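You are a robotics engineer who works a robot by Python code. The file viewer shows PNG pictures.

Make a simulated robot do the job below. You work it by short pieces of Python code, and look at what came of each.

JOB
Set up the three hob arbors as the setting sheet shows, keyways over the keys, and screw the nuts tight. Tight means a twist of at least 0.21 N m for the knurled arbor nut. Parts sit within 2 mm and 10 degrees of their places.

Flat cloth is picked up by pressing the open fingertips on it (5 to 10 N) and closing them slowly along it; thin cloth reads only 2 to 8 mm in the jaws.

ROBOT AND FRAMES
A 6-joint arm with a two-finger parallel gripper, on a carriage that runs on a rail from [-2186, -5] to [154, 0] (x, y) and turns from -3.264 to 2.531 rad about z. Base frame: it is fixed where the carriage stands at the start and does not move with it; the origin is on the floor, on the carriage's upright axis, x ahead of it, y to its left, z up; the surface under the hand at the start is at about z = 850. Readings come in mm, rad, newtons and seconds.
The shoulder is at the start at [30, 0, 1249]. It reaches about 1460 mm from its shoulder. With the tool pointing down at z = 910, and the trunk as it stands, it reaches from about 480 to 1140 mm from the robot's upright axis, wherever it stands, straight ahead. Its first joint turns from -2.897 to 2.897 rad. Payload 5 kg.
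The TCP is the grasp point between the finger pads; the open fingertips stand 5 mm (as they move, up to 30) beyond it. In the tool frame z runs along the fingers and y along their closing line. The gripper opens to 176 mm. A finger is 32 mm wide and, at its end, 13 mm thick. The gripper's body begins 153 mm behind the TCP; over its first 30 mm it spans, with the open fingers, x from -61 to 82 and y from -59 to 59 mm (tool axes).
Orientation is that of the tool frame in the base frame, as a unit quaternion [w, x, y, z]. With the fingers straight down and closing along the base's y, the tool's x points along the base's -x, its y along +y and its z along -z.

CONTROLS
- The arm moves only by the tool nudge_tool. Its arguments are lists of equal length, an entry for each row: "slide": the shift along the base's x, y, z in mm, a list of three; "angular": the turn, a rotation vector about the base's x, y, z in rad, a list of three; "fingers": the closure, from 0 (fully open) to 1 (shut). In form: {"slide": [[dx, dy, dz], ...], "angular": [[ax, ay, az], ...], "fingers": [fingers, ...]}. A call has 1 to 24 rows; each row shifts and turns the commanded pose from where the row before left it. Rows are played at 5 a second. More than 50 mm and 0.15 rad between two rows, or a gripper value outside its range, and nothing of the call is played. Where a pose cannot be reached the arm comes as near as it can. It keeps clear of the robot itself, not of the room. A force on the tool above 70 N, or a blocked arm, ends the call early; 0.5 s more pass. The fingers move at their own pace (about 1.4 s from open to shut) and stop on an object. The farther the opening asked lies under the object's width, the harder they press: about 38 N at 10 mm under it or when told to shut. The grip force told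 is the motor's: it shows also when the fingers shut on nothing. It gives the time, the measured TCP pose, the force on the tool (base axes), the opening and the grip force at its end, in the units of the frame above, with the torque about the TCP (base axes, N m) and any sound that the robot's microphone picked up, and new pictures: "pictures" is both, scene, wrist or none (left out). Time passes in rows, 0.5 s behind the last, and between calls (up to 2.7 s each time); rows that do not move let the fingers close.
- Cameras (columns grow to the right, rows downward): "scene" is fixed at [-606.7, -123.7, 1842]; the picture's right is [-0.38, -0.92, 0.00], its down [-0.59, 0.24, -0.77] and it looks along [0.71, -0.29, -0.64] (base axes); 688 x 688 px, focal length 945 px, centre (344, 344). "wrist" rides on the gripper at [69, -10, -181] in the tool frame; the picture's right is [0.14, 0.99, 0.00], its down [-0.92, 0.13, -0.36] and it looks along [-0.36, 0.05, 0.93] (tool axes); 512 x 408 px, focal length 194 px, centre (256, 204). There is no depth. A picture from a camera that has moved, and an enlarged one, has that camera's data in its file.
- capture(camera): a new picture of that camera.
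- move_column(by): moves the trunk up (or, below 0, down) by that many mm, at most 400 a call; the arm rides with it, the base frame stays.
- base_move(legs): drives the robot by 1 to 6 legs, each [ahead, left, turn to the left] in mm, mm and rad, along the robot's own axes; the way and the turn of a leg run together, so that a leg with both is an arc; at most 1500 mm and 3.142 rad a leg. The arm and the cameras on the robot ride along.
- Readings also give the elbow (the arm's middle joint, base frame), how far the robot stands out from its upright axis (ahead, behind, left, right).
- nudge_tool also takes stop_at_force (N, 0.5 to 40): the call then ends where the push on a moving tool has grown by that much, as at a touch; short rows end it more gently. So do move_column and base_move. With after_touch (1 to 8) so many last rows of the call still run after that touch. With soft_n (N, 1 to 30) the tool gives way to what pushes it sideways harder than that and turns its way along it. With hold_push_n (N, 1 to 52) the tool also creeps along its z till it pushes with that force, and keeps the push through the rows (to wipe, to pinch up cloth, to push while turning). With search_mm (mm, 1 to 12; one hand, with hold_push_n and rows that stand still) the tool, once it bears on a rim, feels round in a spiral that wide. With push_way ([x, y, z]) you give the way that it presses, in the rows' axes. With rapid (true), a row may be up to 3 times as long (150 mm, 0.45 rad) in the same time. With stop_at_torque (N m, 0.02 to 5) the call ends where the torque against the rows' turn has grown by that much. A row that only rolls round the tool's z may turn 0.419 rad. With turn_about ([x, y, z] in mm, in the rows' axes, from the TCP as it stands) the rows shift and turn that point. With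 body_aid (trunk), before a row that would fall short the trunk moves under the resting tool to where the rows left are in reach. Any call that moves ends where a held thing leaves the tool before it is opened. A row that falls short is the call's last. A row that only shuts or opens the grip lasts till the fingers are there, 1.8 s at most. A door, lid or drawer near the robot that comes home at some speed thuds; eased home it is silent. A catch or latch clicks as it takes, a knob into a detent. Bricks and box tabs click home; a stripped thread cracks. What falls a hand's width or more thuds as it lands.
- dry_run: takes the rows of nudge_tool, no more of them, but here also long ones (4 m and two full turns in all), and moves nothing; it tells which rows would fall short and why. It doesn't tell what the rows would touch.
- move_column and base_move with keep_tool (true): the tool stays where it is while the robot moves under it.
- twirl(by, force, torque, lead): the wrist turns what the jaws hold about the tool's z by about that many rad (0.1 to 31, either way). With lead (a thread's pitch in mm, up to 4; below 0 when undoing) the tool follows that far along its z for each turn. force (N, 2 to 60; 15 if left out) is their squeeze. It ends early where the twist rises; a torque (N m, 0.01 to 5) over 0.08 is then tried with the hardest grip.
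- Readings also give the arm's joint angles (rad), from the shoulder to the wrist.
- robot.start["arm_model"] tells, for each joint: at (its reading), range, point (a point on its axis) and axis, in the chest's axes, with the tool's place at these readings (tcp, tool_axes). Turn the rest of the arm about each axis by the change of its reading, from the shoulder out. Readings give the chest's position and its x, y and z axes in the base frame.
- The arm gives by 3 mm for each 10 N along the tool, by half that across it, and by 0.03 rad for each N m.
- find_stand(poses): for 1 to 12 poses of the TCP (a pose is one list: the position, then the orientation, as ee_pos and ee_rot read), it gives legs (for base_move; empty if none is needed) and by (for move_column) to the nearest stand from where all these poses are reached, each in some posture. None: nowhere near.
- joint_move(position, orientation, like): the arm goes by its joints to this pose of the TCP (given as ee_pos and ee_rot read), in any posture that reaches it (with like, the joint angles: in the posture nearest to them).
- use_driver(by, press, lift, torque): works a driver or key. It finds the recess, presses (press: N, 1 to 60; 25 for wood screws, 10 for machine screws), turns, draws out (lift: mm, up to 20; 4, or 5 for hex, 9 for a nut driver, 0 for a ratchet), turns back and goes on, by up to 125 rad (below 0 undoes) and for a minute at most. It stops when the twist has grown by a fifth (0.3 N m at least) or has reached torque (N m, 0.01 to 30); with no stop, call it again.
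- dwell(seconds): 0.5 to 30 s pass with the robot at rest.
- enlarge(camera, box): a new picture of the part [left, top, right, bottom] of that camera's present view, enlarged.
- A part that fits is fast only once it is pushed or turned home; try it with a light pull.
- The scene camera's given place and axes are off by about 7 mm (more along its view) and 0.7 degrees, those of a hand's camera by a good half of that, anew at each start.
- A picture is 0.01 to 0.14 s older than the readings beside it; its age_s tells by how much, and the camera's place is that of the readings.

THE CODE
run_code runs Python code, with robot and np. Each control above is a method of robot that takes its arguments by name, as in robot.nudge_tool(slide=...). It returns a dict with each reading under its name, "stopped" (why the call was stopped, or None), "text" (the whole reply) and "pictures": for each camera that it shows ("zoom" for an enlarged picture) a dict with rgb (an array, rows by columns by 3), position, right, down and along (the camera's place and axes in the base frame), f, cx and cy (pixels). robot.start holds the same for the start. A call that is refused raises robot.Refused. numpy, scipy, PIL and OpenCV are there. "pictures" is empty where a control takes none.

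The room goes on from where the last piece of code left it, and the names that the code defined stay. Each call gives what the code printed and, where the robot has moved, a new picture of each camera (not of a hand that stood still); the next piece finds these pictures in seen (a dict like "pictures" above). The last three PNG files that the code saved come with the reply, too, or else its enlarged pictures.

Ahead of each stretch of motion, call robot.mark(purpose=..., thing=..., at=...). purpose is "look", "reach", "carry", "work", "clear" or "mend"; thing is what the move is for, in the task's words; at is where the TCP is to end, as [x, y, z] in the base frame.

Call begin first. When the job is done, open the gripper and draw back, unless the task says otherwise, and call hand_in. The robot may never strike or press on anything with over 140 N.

Request:
begin()

```text
The code runs in /workdir/runs/start0.
clock: 0.0
ee_pos: [-6.2, -653.7, 1195.3]
ee_rot: [0.0, 0.001, 1.0, -0.001]
ft_force: [0.0, -0.6, 0.6]
moment: [-0.04, -0.02, 0.01]
gripper_width: 175.9
finger_force: 0.1
joint angles: [1.627, 0.394, 0.0, 1.965, 0.0, 0.782, -1.627]
elbow: [15.2, -290.9, 1831.3]
trunk travel left (down, up): [-216.0, 134.0]
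robot x, y, heading: [0.2, -1.3, -0.002]
stands out: [384.0, 2416.0, 324.0, 774.0]
chest position: [-0.1, 0.7, 1249.3]
chest axes: [[1.0, 0.0, 0.0], [0.0, 1.0, 0.0], [0.0, 0.0, 1.0]]
at 0 s; pictures: scene, wrist
```

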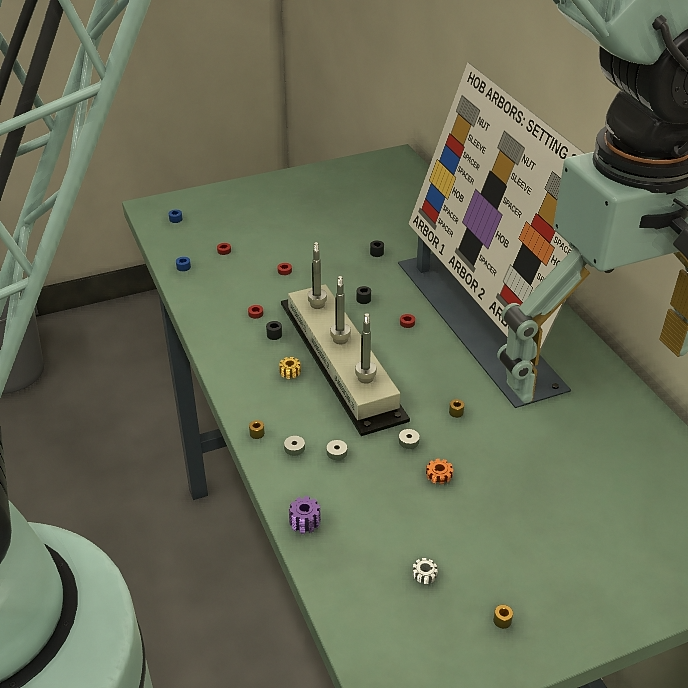

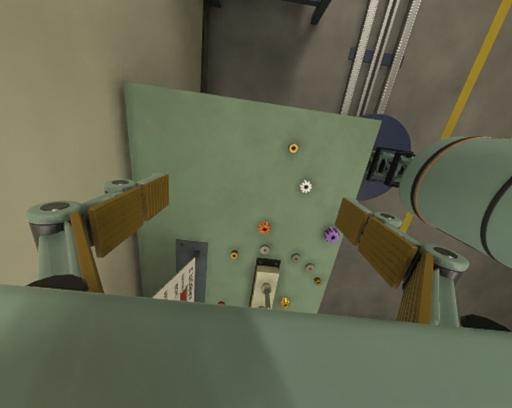

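```python
import json
from PIL import Image
s=robot.start
for k,v in s.items():
    if k!='pictures': print(k, v)
for k,v in s['pictures'].items():
    print(k,{a:b for a,b in v.items() if a!='rgb'})
r=robot.enlarge(camera='scene',box=[400,50,620,350])
print(r['text'])
Image.fromarray(r['pictures']['zoom']['rgb']).save('a.png')
print({a:b for a,b in r['pictures']['zoom'].items() if a!='rgb'}, r['pictures']['zoom']['rgb'].shape)
r=robot.enlarge(camera='scene',box=[240,225,440,440])
Image.fromarray(r['pictures']['zoom']['rgb']).save('b.png')
r=robot.enlarge(camera='scene',box=[230,380,530,650])
Image.fromarray(r['pictures']['zoom']['rgb']).save('c.png')
```

```text
stopped None
text clock: 0.0
ee_pos: [-6.2, -653.7, 1195.3]
ee_rot: [0.0, 0.001, 1.0, -0.001]
ft_force: [0.0, -0.6, 0.6]
moment: [-0.04, -0.02, 0.01]
gripper_width: 175.9
finger_force: 0.1
joint angles: [1.627, 0.394, 0.0, 1.965, 0.0, 0.782, -1.627]
elbow: [15.2, -290.9, 1831.3]
trunk travel left (down, up): [-216.0, 134.0]
robot x, y, heading: [0.2, -1.3, -0.002]
stands out: [384.0, 2416.0, 324.0, 774.0]
chest position: [-0.1, 0.7, 1249.3]
chest axes: [[1.0, 0.0, 0.0], [0.0, 1.0, 0.0], [0.0, 0.0, 1.0]]
clock 0.0
ee_pos [-6.2, -653.7, 1195.3]
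ee_rot [0.0, 0.001, 1.0, -0.001]
ft_force [0.0, -0.6, 0.6]
moment [-0.04, -0.02, 0.01]
gripper_width 175.9
finger_force 0.1
joint angles [1.627, 0.394, 0.0, 1.965, 0.0, 0.782, -1.627]
elbow [15.2, -290.9, 1831.3]
trunk travel left (down, up) [-216.0, 134.0]
robot x, y, heading [0.2, -1.3, -0.002]
stands out [384.0, 2416.0, 324.0, 774.0]
chest position [-0.1, 0.7, 1249.3]
chest axes [[1.0, 0.0, 0.0], [0.0, 1.0, 0.0], [0.0, 0.0, 1.0]]
arm_model {'at': [1.62577, 0.39444, 0.0, 1.96472, 0.0, 0.78226, -1.62577], 'range': [[-2.86234, 2.86234], [-1.46608, 2.05949], [0.0, 0.0], [0.03491, 2.56563], [-2.86234, 2.86234], [-2.00713, 2.00713], [-3.00197, 3.00197]], 'point': [[30.0, 0.0, -178.0], [30.0, 0.0, 0.0], [25.9, -74.8, 179.9], [14.0, -290.8, 582.4], [6.4, -428.6, 507.4], [-6.0, -653.7, 280.5], [-6.0, -653.7, 210.5]], 'axis': [[0.0, 0.0, -1.0], [0.9985, -0.055, 0.0], [0.0, 0.0, 0.0], [0.9985, -0.055, 0.0], [-0.0387, -0.7039, -0.7093], [0.9985, -0.0549, -0.0001], [-0.0001, -0.0001, -1.0]], 'slides': [False, False, False, False, False, False, False], 'tcp': [-6.0, -653.8, -52.5], 'tool_axes': [[-1.0, -0.0001, 0.0001], [-0.0001, 1.0, -0.0001], [-0.0001, -0.0001, -1.0]]}
scene {'position': array([-606.7, -123.7, 1842. ]), 'right': array([-0.3818, -0.9243,  0.    ]), 'down': array([-0.5918,  0.2445, -0.7681]), 'along': array([ 0.7099, -0.2932, -0.6404]), 'f': 945.1, 'cx': 344.0, 'cy': 344.0, 'age_s': 0.047}
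wrist {'position': array([ -74.1, -663.8, 1377.2]), 'right': array([-0.1397,  0.9902, -0.    ]), 'down': array([0.9226, 0.1301, 0.3632]), 'along': array([ 0.3597,  0.0507, -0.9317]), 'f': 193.8, 'cx': 256.0, 'cy': 204.0, 'age_s': 0.017}
2.29 times; it has an f, cx and cy of its own
{'position': array([-606.7, -123.7, 1842. ]), 'right': array([-0.3818, -0.9243,  0.    ]), 'down': array([-0.5918,  0.2445, -0.7681]), 'along': array([ 0.7099, -0.2932, -0.6404]), 'f': 2167.5, 'cx': -36.7, 'cy': 674.2, 'age_s': 0.047} (688, 688, 3)
at 0 s; pictures: a.png, b.png, c.png
```

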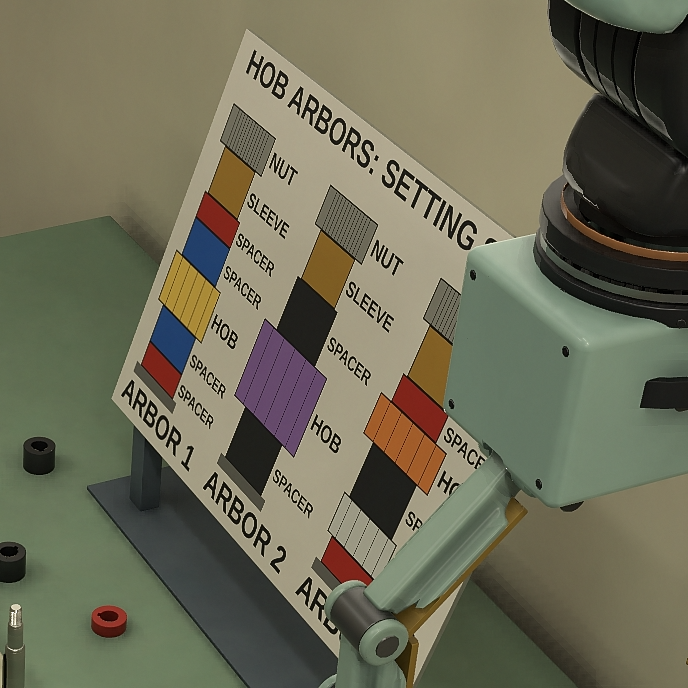

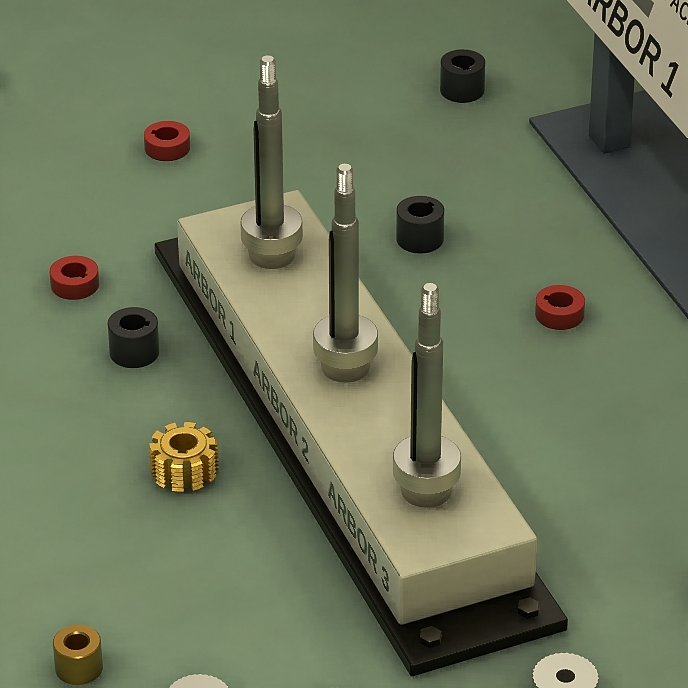

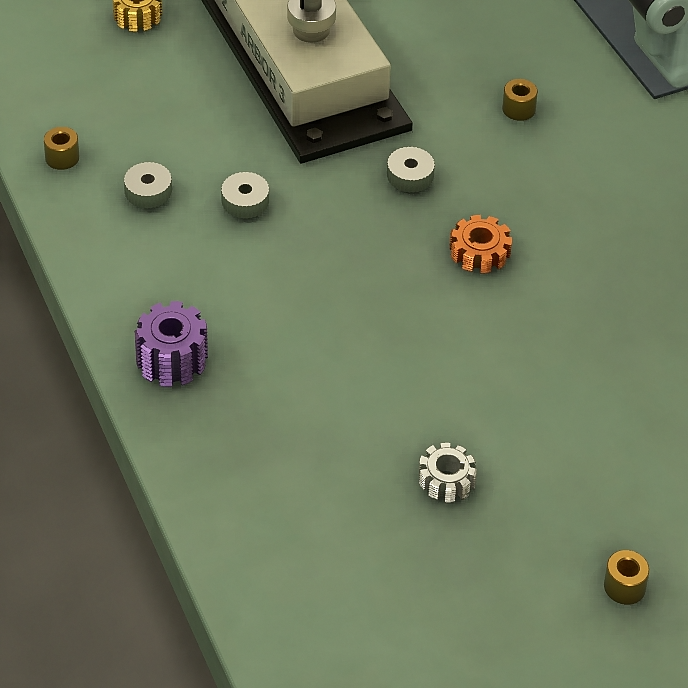

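```python
import cv2
from scipy.spatial.transform import Rotation as Rot
def zoom(cam,cx,cy,half):
    r=robot.enlarge(camera=cam,box=[int(cx-half),int(cy-half),int(cx+half),int(cy+half)])
    return r['pictures']['zoom']
def ray(p,u,v):
    d=np.array(p['along'])+np.array(p['right'])*(u-p['cx'])/p['f']+np.array(p['down'])*(v-p['cy'])/p['f']
    return d/np.linalg.norm(d)
def hit(p,u,v,z):
    d=ray(p,u,v); o=np.array(p['position']); return o+d*(z-o[2])/d[2]
def proj(p,X):
    X=np.asarray(X,float)-np.array(p['position'])
    w=X@np.array(p['along'])
    return np.stack([p['cx']+p['f']*(X@np.array(p['right']))/w, p['cy']+p['f']*(X@np.array(p['down']))/w],-1)
px={'blueA':(175.5,215),'blueB':(183,263),'redA':(224,248),'redB':(284.5,268),'redC':(255.5,311),'redD':(407.5,320),
'blackA':(376.5,247),'blackB':(363.5,294),'blackC':(274,329),'yellow':(290,367),'slvA':(257,428),'slvB':(457,407),'slvC':(503,615),
'nutA':(294.5,444),'nutB':(337,448),'nutC':(409,437),'orange':(439,470),'purple':(305,513),'white':(425,570)}
Z0={}
S0=robot.start['pictures']['scene']; W0=robot.start['pictures']['wrist']
for k,(u,v) in px.items():
    Z0[k]=zoom('scene',u,v,57)
    print(k,hit(S0,u,v,858).round(1), Z0[k]['f'])
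tiles=[]
for k in px:
    z=Z0[k]; c=proj(z,hit(S0,*px[k],858))
    h=130 if k in('purple',) else 100
    t=z['rgb'][int(c[1]-h):int(c[1]+h),int(c[0]-h):int(c[0]+h)]
    t=cv2.resize(t,(400,400),interpolation=cv2.INTER_CUBIC).copy()
    cv2.putText(t,k,(5,20),0,0.7,(255,255,255),2); tiles.append(t)
tiles+= [np.zeros_like(tiles[0])]*2
Image.fromarray(np.vstack([np.hstack(tiles[i:i+3]) for i in (0,3,6)])).save('a.png')
Image.fromarray(np.vstack([np.hstack(tiles[i:i+4]) for i in (9,13,17)])).save('b.png')
ZA=zoom('scene',340,310,80)
Image.fromarray(cv2.resize(ZA['rgb'],None,fx=2,fy=2,interpolation=cv2.INTER_CUBIC)).save('c.png')
```

```text
blueA [ 971.1 -420.9  858. ] 5704.0
blueB [ 807.3 -392.1  858. ] 5704.0
redA [ 825.4 -474.8  858. ] 5704.0
redB [ 722.3 -556.8  858. ] 5704.0
redC [ 622.2 -468.8  858. ] 5704.0
redD [ 501.5 -696.6  858. ] 5704.0
blackA [ 720.6 -737.1  858. ] 5704.0
blackB [ 596.4 -657.2  858. ] 5704.0
blackC [ 564.3 -481.8  858. ] 5704.0
yellow [ 464.2 -473.7  858. ] 5704.0
slvA [ 354.8 -382.5  858. ] 5704.0
slvB [ 282.3 -674.9  858. ] 5704.0
slvC [ -62.5 -556.6  858. ] 5704.0
nutA [ 303.1 -422.2  858. ] 5704.0
nutB [ 272.4 -475.9  858. ] 5704.0
nutC [ 252.8 -581.   858. ] 5704.0
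orange [ 178.4 -592.   858. ] 5704.0
purple [ 177.5 -391.1  858. ] 5704.0
white [  32.9 -498.6  858. ] 5704.0
at 0 s; pictures: a.png, b.png, c.png
```

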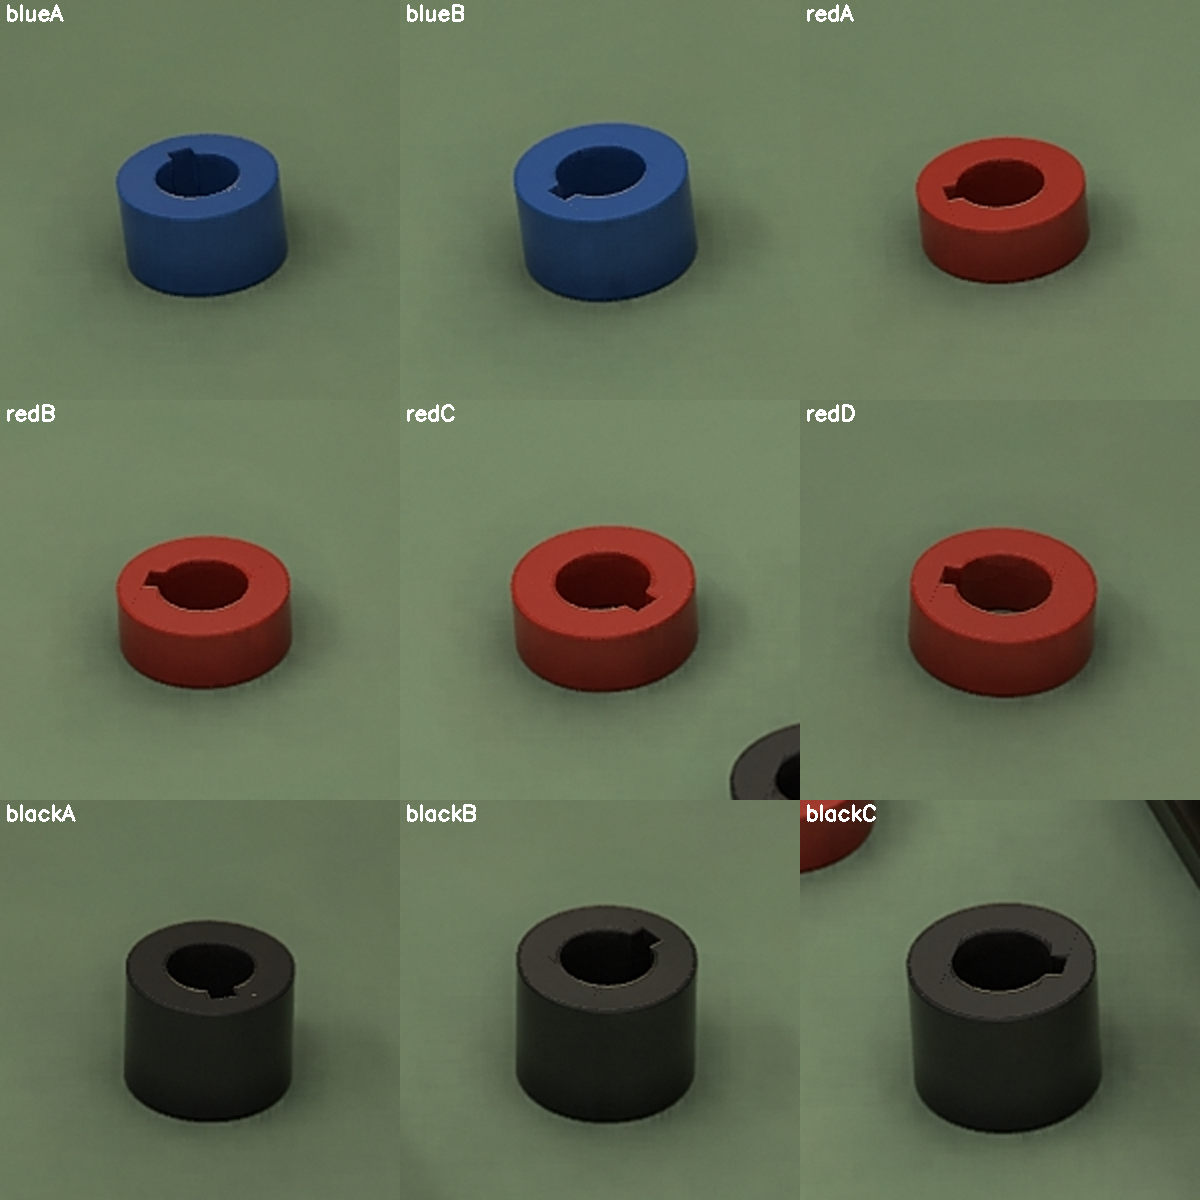

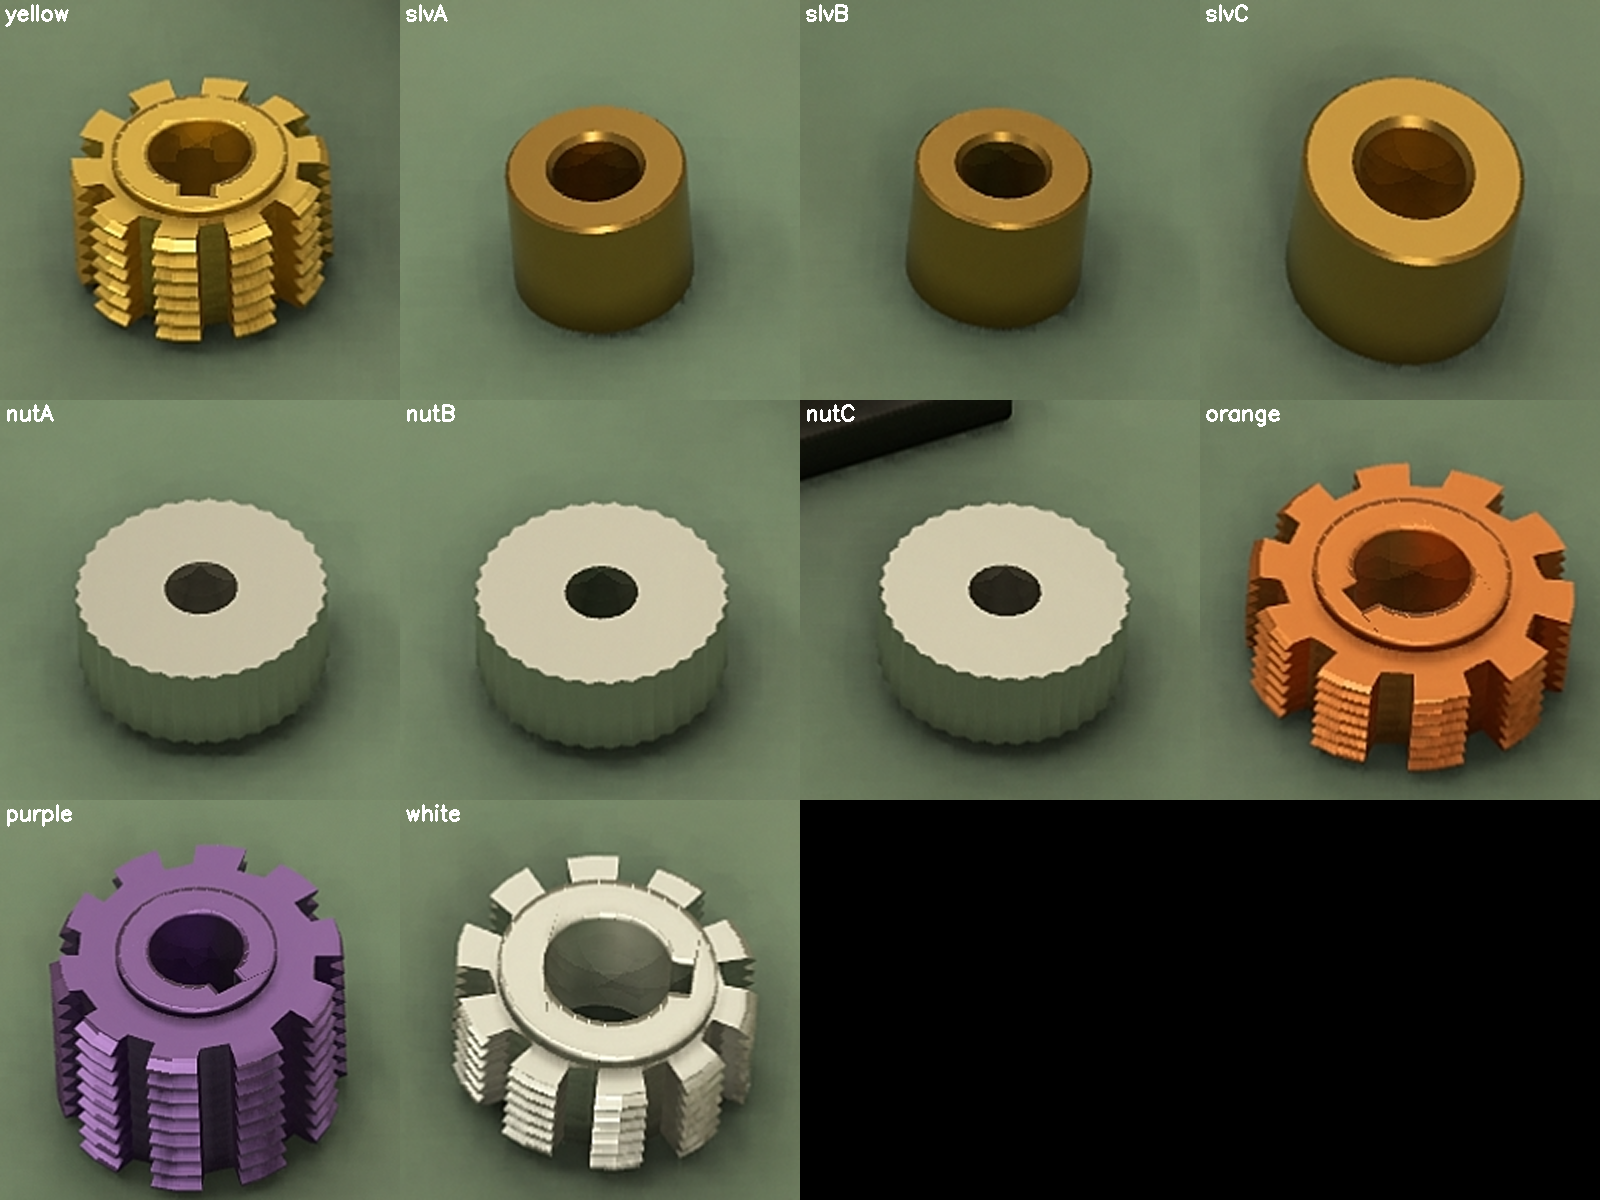

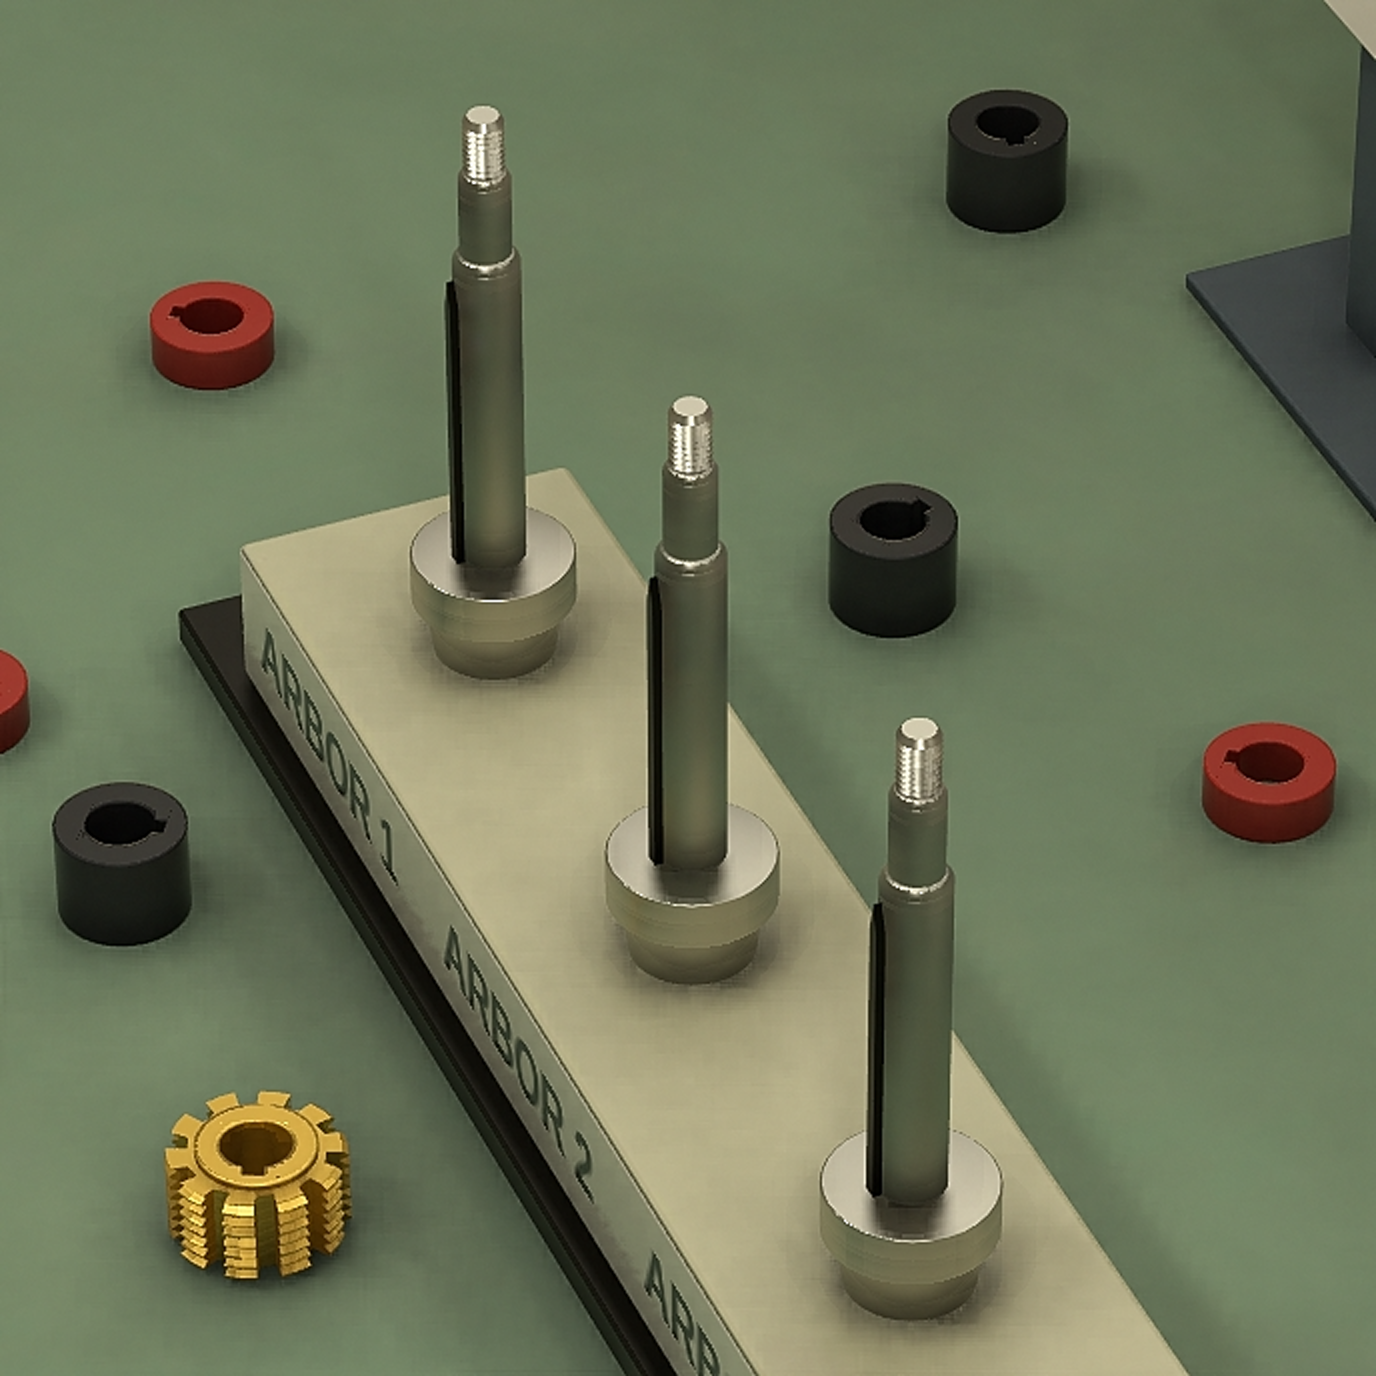

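```python
WZ=zoom('wrist',285,230,95)
print(WZ['rgb'].shape,WZ['f'])
Image.fromarray(cv2.resize(WZ['rgb'],None,fx=2,fy=2,interpolation=cv2.INTER_CUBIC)).save('a.png')
g=zoom('scene',590,300,110)
Image.fromarray(cv2.resize(g['rgb'],None,fx=1.5,fy=1.5,interpolation=cv2.INTER_CUBIC)).save('b.png')
ZAr=[zoom('scene',317,275,57),zoom('scene',340,310,57),zoom('scene',366,348,57)]
Image.fromarray(np.hstack([cv2.resize(z['rgb'][110:620,264:424],None,fx=2.5,fy=2.5,interpolation=cv2.INTER_CUBIC) for z in ZAr])).save('c.png')
```

```text
(408, 512, 3) 416.2
Traceback (most recent call last):
  File "code3", line 4, in <module>
    g=zoom('scene',590,300,110)
  File "code2", line 4, in zoom
    r=robot.enlarge(camera=cam,box=[int(cx-half),int(cy-half),int(cx+half),int(cy+half)])
Refused: 700 is not a number from 0 to 688
at 0 s; pictures: a.png
```

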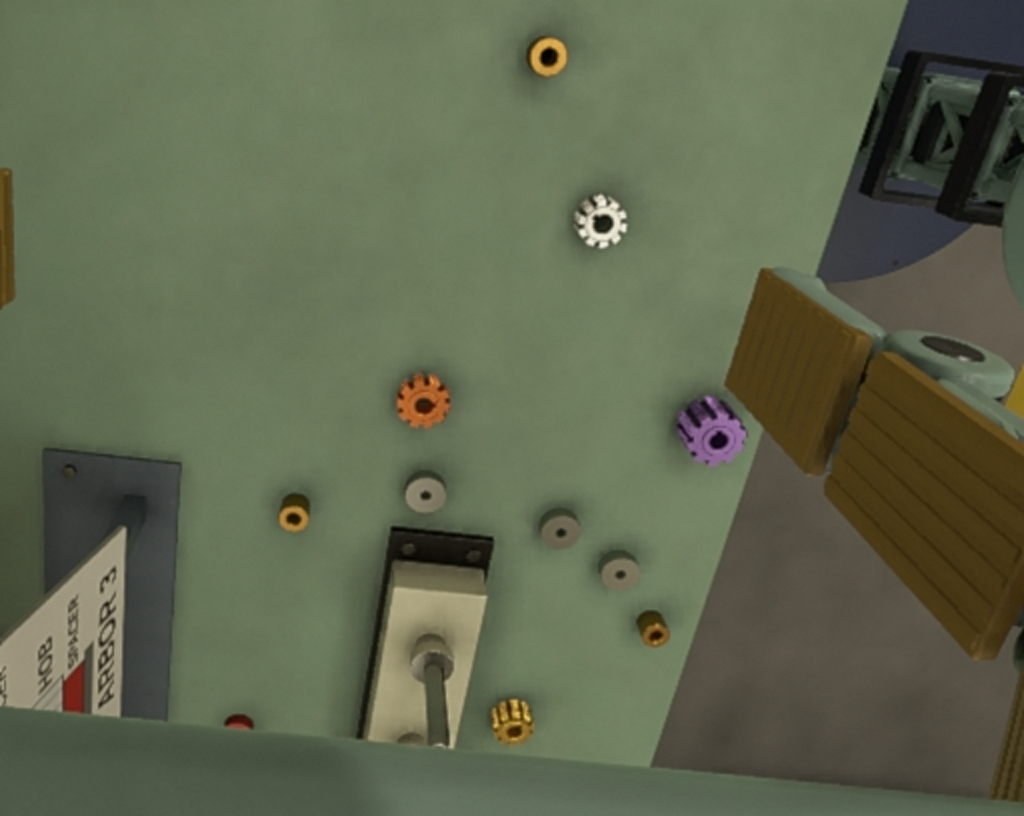

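```python
def zoom(cam,cx,cy,half):
    Wd,Hd=(688,688) if cam=='scene' else (512,408)
    hx=half; hy=half if cam=='scene' else half*408/512
    cx=min(max(cx,hx),Wd-hx); cy=min(max(cy,hy),Hd-hy)
    r=robot.enlarge(camera=cam,box=[int(cx-hx),int(cy-hy),int(cx+hx),int(cy+hy)])
    return r['pictures']['zoom']
g=zoom('scene',590,300,110)
Image.fromarray(cv2.resize(g['rgb'],None,fx=1.5,fy=1.5,interpolation=cv2.INTER_CUBIC)).save('b.png')
ZAr=[zoom('scene',317,275,57),zoom('scene',340,310,57),zoom('scene',366,348,57)]
Image.fromarray(np.hstack([cv2.resize(z['rgb'][110:620,264:424],None,fx=2.5,fy=2.5,interpolation=cv2.INTER_CUBIC) for z in ZAr])).save('c.png')
WZ0={}
for k,(u,v) in {'slvC':(294,148),'white':(306,186),'orange':(264,228),'purple':(332,236),'nutC':(265,250),'nutB':(296,258),'nutA':(310,268),'slvA':(318,281),'slvB':(234,255),'yellow':(285,302),'arb3':(266,289)}.items():
    WZ0[k]=zoom('wrist',u,v,42)
print(WZ0['white']['f'])
Image.fromarray(np.vstack([np.hstack([WZ0['white']['rgb'],WZ0['nutC']['rgb']]),np.hstack([WZ0['nutA']['rgb'],WZ0['arb3']['rgb']])])).save('a.png')
```

```text
1180.4
at 0 s; pictures: b.png, c.png, a.png
```

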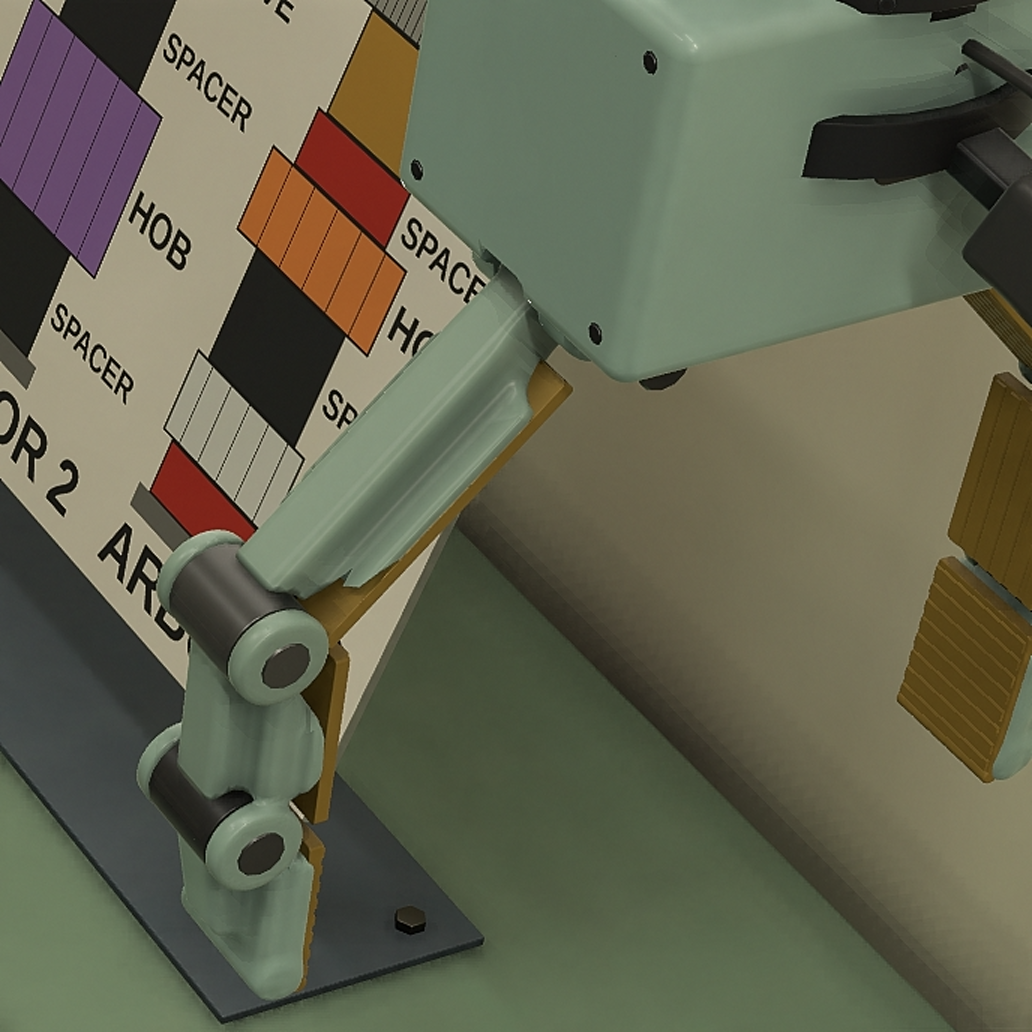

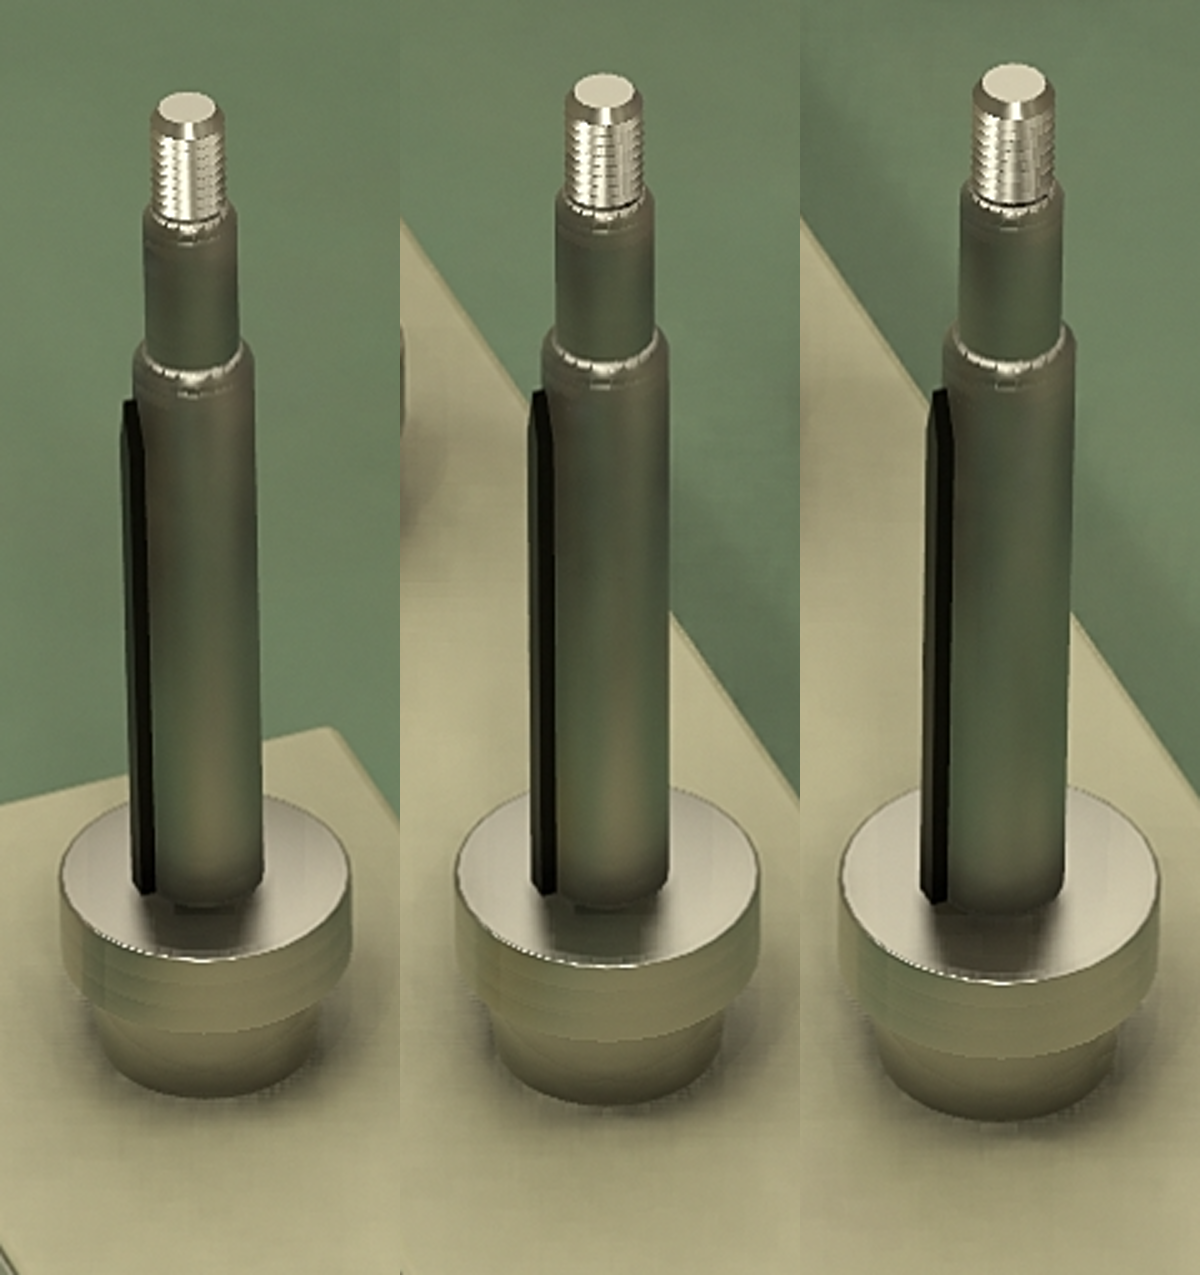

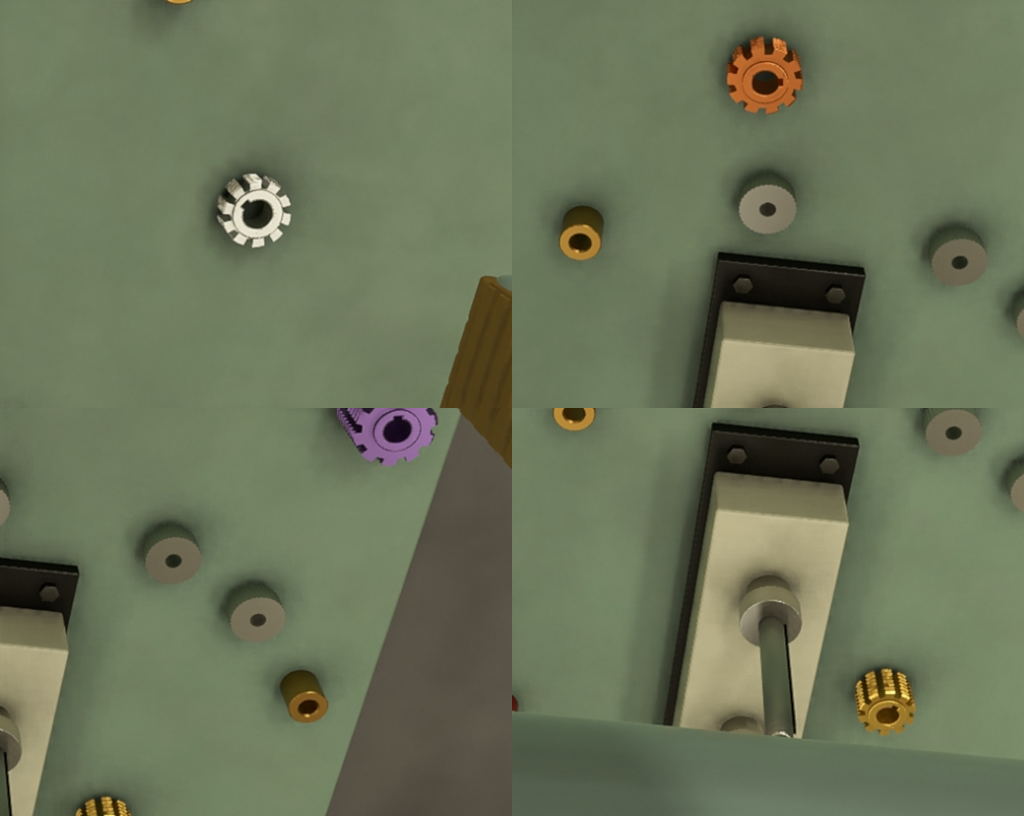

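```python
from scipy.optimize import least_squares
from scipy.ndimage import map_coordinates, gaussian_filter
def circ(c,R,a0=0,a1=2*np.pi,n=72):
    a=np.linspace(a0,a1,n,endpoint=False)
    return np.stack([c[0]+R*np.cos(a),c[1]+R*np.sin(a),np.full(n,float(c[2]))],1), np.stack([-np.sin(a),np.cos(a),0*a],1)
def prep(p,sig=0.8):
    if '_g' not in p:
        im=np.sqrt(p['rgb'].astype(float))*16
        p['_g']=[gaussian_filter(im[...,i],sig) for i in range(3)]
    return p['_g']
def edges(p,P,T,w):
    g=prep(p); uv=proj(p,P); t=proj(p,P+T*0.1)-uv; t/=np.linalg.norm(t,axis=1)[:,None]; nrm=np.stack([t[:,1],-t[:,0]],1)
    s=np.arange(-w,w+0.01,0.25)
    prof=0
    for o in(-1,0,1):
        Q=uv[:,None,:]+nrm[:,None,:]*s[None,:,None]+t[:,None,:]*o-0.5
        prof=prof+np.stack([map_coordinates(c,[Q[...,1],Q[...,0]],order=1,mode='nearest') for c in g],-1)/3
    d=np.linalg.norm(np.gradient(prof,0.25,axis=1),axis=-1)
    d=gaussian_filter(d,(0,2))
    i=d.argmax(1); st=d.max(1)
    ok=(i>0)&(i<len(s)-1)&(st>2.0)
    return uv+nrm*s[i][:,None],nrm,ok,st
def efit(p,model,x0,ws=(8,5,3,2),fs=0.5):
    x=np.array(x0,float)
    for w in ws:
        P,T=model(x); E,N,ok,st=edges(p,P,T,w)
        f=lambda x:(((proj(p,model(x)[0])-E)*N).sum(1))[ok]
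        r=least_squares(f,x,loss='cauchy',f_scale=max(fs,w/5)); x=r.x
    return x,np.median(np.abs(r.fun)),ok.mean()
def cat(*c): return np.vstack([a[0] for a in c]),np.vstack([a[1] for a in c])
def draw(p,P,c=None,h=100,sz=400,col=(255,255,0)):
    uv=proj(p,P); c=uv.mean(0) if c is None else c
    k=sz/(2*h); M=np.array([[k,0,-(c[0]-h)*k+0.5*k-0.5],[0,k,-(c[1]-h)*k+0.5*k-0.5]])
    t=cv2.warpAffine(p['rgb'],M,(sz,sz),flags=cv2.INTER_CUBIC)
    for q in uv:
        q=(q-(c-h))*k-0.5; cv2.circle(t,(int(round(q[0])),int(round(q[1]))),1,col,-1)
    return t
def grid(tiles,n,name):
    tiles=list(tiles)
    while len(tiles)%n: tiles.append(np.zeros_like(tiles[0]))
    Image.fromarray(np.vstack([np.hstack(tiles[i:i+n]) for i in range(0,len(tiles),n)])).save(name)
# hand-read centre of top face in the tiles (400px tiles, 2x)
tc={'blueA':(198,175),'blueB':(201,171),'redA':(201,183),'redB':(204,185),'redC':(203,181),'redD':(204,185),'blackA':(210,167),'blackB':(207,158),'blackC':(201,161),
'yellow':(199,152),'slvA':(196,167),'slvB':(203,166),'slvC':(213,170),'nutA':(202,188),'nutB':(201,192),'nutC':(205,190),'orange':(212,171),'purple':(196,149),'white':(208,168)}
H0={'blu':15,'red':10,'bla':20,'yel':22,'slv':20,'nut':14,'ora':16,'pur':32,'whi':16}
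tc_px={}
for k in px:
    z=Z0[k]; c=proj(z,hit(S0,*px[k],858)); h=130 if k=='purple' else 100
    tc_px[k]=np.array([int(c[0]-h),int(c[1]-h)])+np.array(tc[k])*h/200
fit0={};tiles=[]
for k in px:
    if k[:3] not in('blu','red','bla','slv','nut'): continue
    z=Z0[k]; h=H0[k[:3]]; X=hit(z,*tc_px[k],850+h)
    az=np.arctan2(z['position'][1]-X[1],z['position'][0]-X[0])
    R0,r0={'slv':(11,5.5),'nut':(15,4.3)}.get(k[:3],(13,6.7))
    def model(x): return cat(circ([x[0],x[1],850+x[2]],x[3]),circ([x[0],x[1],850+x[2]],x[4],n=48),circ([x[0],x[1],850],x[3],az-1.4,az+1.4,36))
    x,e,o=efit(z,model,[X[0],X[1],h,R0,r0]); fit0[k]=x
    print(k,x.round(2),round(e,2),round(o,2)); tiles.append(draw(z,model(x)[0],h=80,sz=320))
grid(tiles,5,'a.png')
```

```text
blueA [ 967.84 -420.22   14.78   12.82    6.57] 0.23 0.96
blueB [ 805.12 -392.13   14.79   12.85    6.61] 0.23 0.97
redA [ 827.48 -475.47    9.76   12.83    6.63] 0.22 0.97
redB [ 723.61 -557.6     9.82   12.84    6.6 ] 0.22 0.97
redC [ 624.25 -469.79    9.83   12.85    6.64] 0.04 0.95
redD [ 502.68 -697.41    9.86   12.85    6.66] 0.23 0.95
blackA [ 712.68 -734.74   19.75   12.82    6.6 ] 0.24 0.97
blackB [ 591.05 -655.56   19.91   12.79    6.62] 0.24 0.96
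blackC [ 558.33 -480.29   19.92   12.81    6.64] 0.23 0.96
slvA [ 351.29 -381.19   16.99   10.94    5.18] 0.27 0.93
slvB [ 279.07 -672.78   17.01   10.9     5.17] 0.32 0.87
slvC [ -65.37 -555.02   18.42   10.45    6.04] 0.06 0.95
nutA [ 300.04 -421.2    13.52   14.71    4.3 ] 0.28 0.91
nutB [ 268.99 -474.56   13.21   14.71    4.28] 0.21 0.94
nutC [ 249.6  -579.62   13.27   14.7     4.28] 0.16 0.95
at 0 s; pictures: a.png
```

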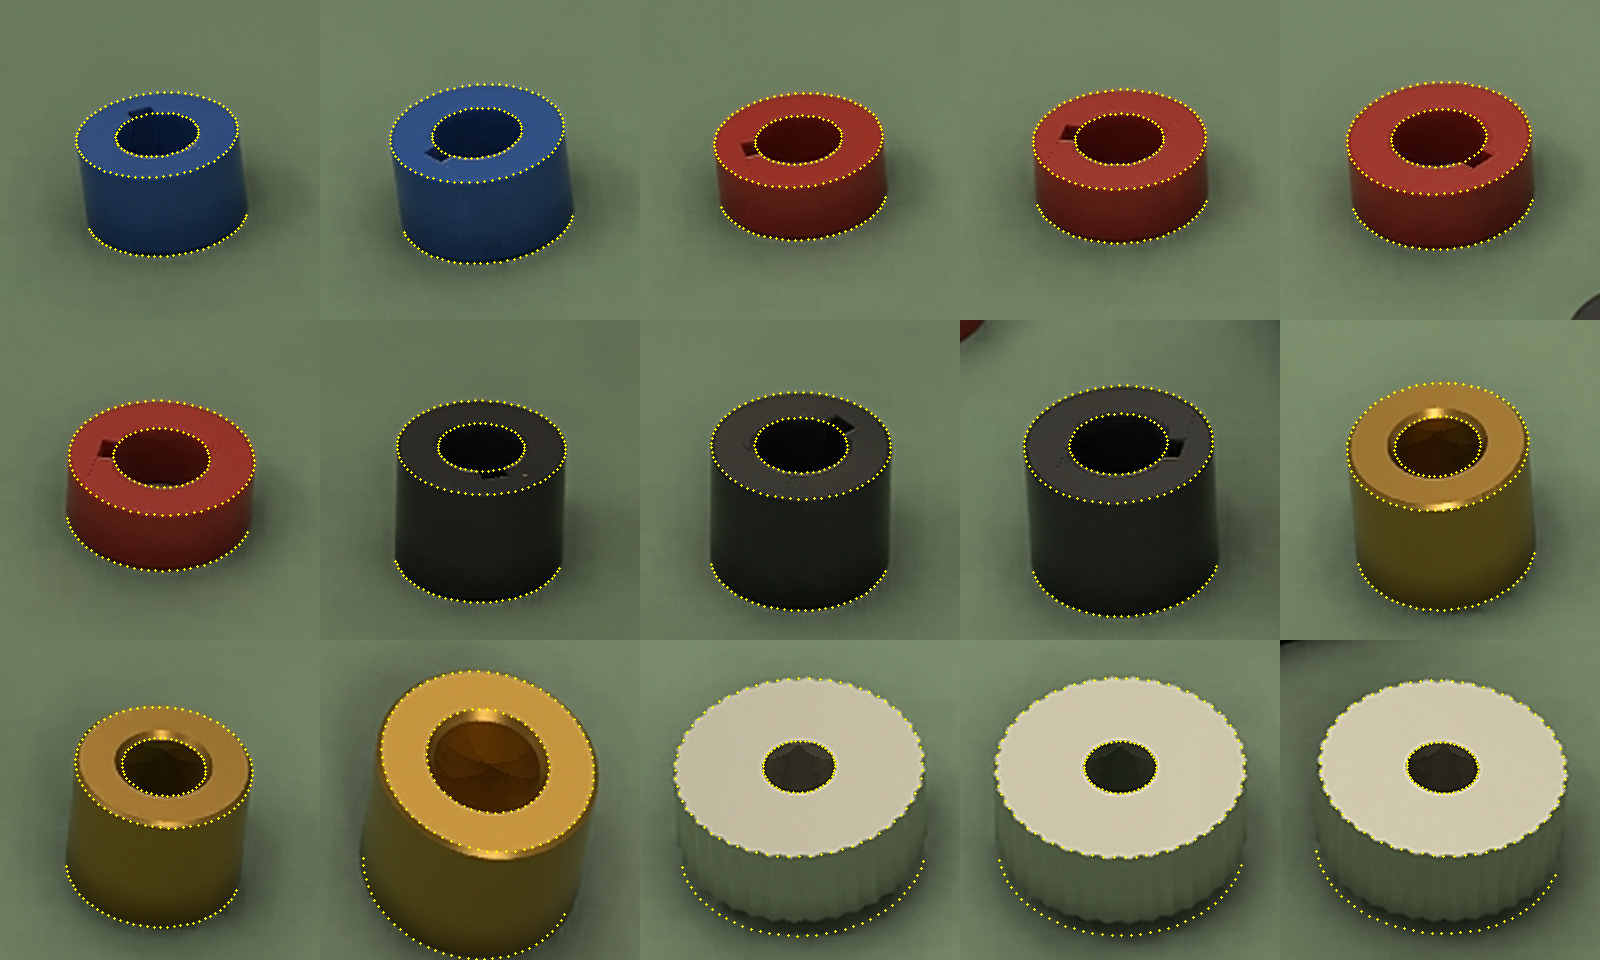

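```python
def rect(p,c,half=16,res=10,yaw=0):
    n=int(2*half*res); g=(np.arange(n)+0.5)/res-half
    gx,gy=np.meshgrid(g,-g)
    X=np.stack([c[0]+gx*np.cos(yaw)-gy*np.sin(yaw),c[1]+gx*np.sin(yaw)+gy*np.cos(yaw),np.full_like(gx,c[2])],-1)
    uv=proj(p,X)-0.5
    return cv2.remap(p['rgb'],uv[...,0].astype('f4'),uv[...,1].astype('f4'),cv2.INTER_CUBIC)
HH={'yellow':20,'orange':15,'purple':30,'white':15}
tiles=[]
for k in HH:
    z=Z0[k]; X=hit(z,*tc_px[k],850+HH[k])
    def model(x): return cat(circ([x[0],x[1],850+HH[k]],x[2]),circ([x[0],x[1],850+HH[k]],x[3],n=48))
    x,e,o=efit(z,model,[X[0],X[1],11,6.7],ws=(4,3,2)); print(k,x.round(2),e,o)
    fit0[k]=np.array([x[0],x[1],HH[k],x[2],x[3]])
    az=np.arctan2(z['position'][1]-X[1],z['position'][0]-X[0])
    Rk={'yellow':16.5,'orange':19,'purple':21,'white':16}[k]
    P=cat(model(x),circ([x[0],x[1],850+HH[k]-1],Rk),circ([x[0],x[1],851],Rk,az-1.5,az+1.5,30))[0]
    tiles.append(draw(z,P,h=130,sz=520))
grid(tiles,2,'a.png')
keyed=[k for k in px if k[:3] not in('slv','nut')]
tiles=[]
for k in keyed:
    x=fit0[k]; t=rect(Z0[k],[x[0],x[1],850+x[2]],half=13,res=14)
    t=(255*(t/255.)**(0.5 if k[:3] in('bla','blu') else 0.9)).astype('u1').copy()
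    cv2.putText(t,k,(5,20),0,0.7,(255,255,255),2); tiles.append(t)
grid(tiles,4,'b.png')
```

```text
yellow [ 460.21 -472.44   11.47    6.67] 0.3378369161556631 0.8083333333333333
orange [ 176.49 -591.95   11.52    6.71] 0.21643715778500822 0.8916666666666667
purple [ 169.06 -387.79   11.49    6.74] 0.26747078015205983 0.7083333333333334
white [  31.69 -498.35   11.47    6.77] 0.23741272418822973 0.7583333333333333
at 0 s; pictures: a.png, b.png
```

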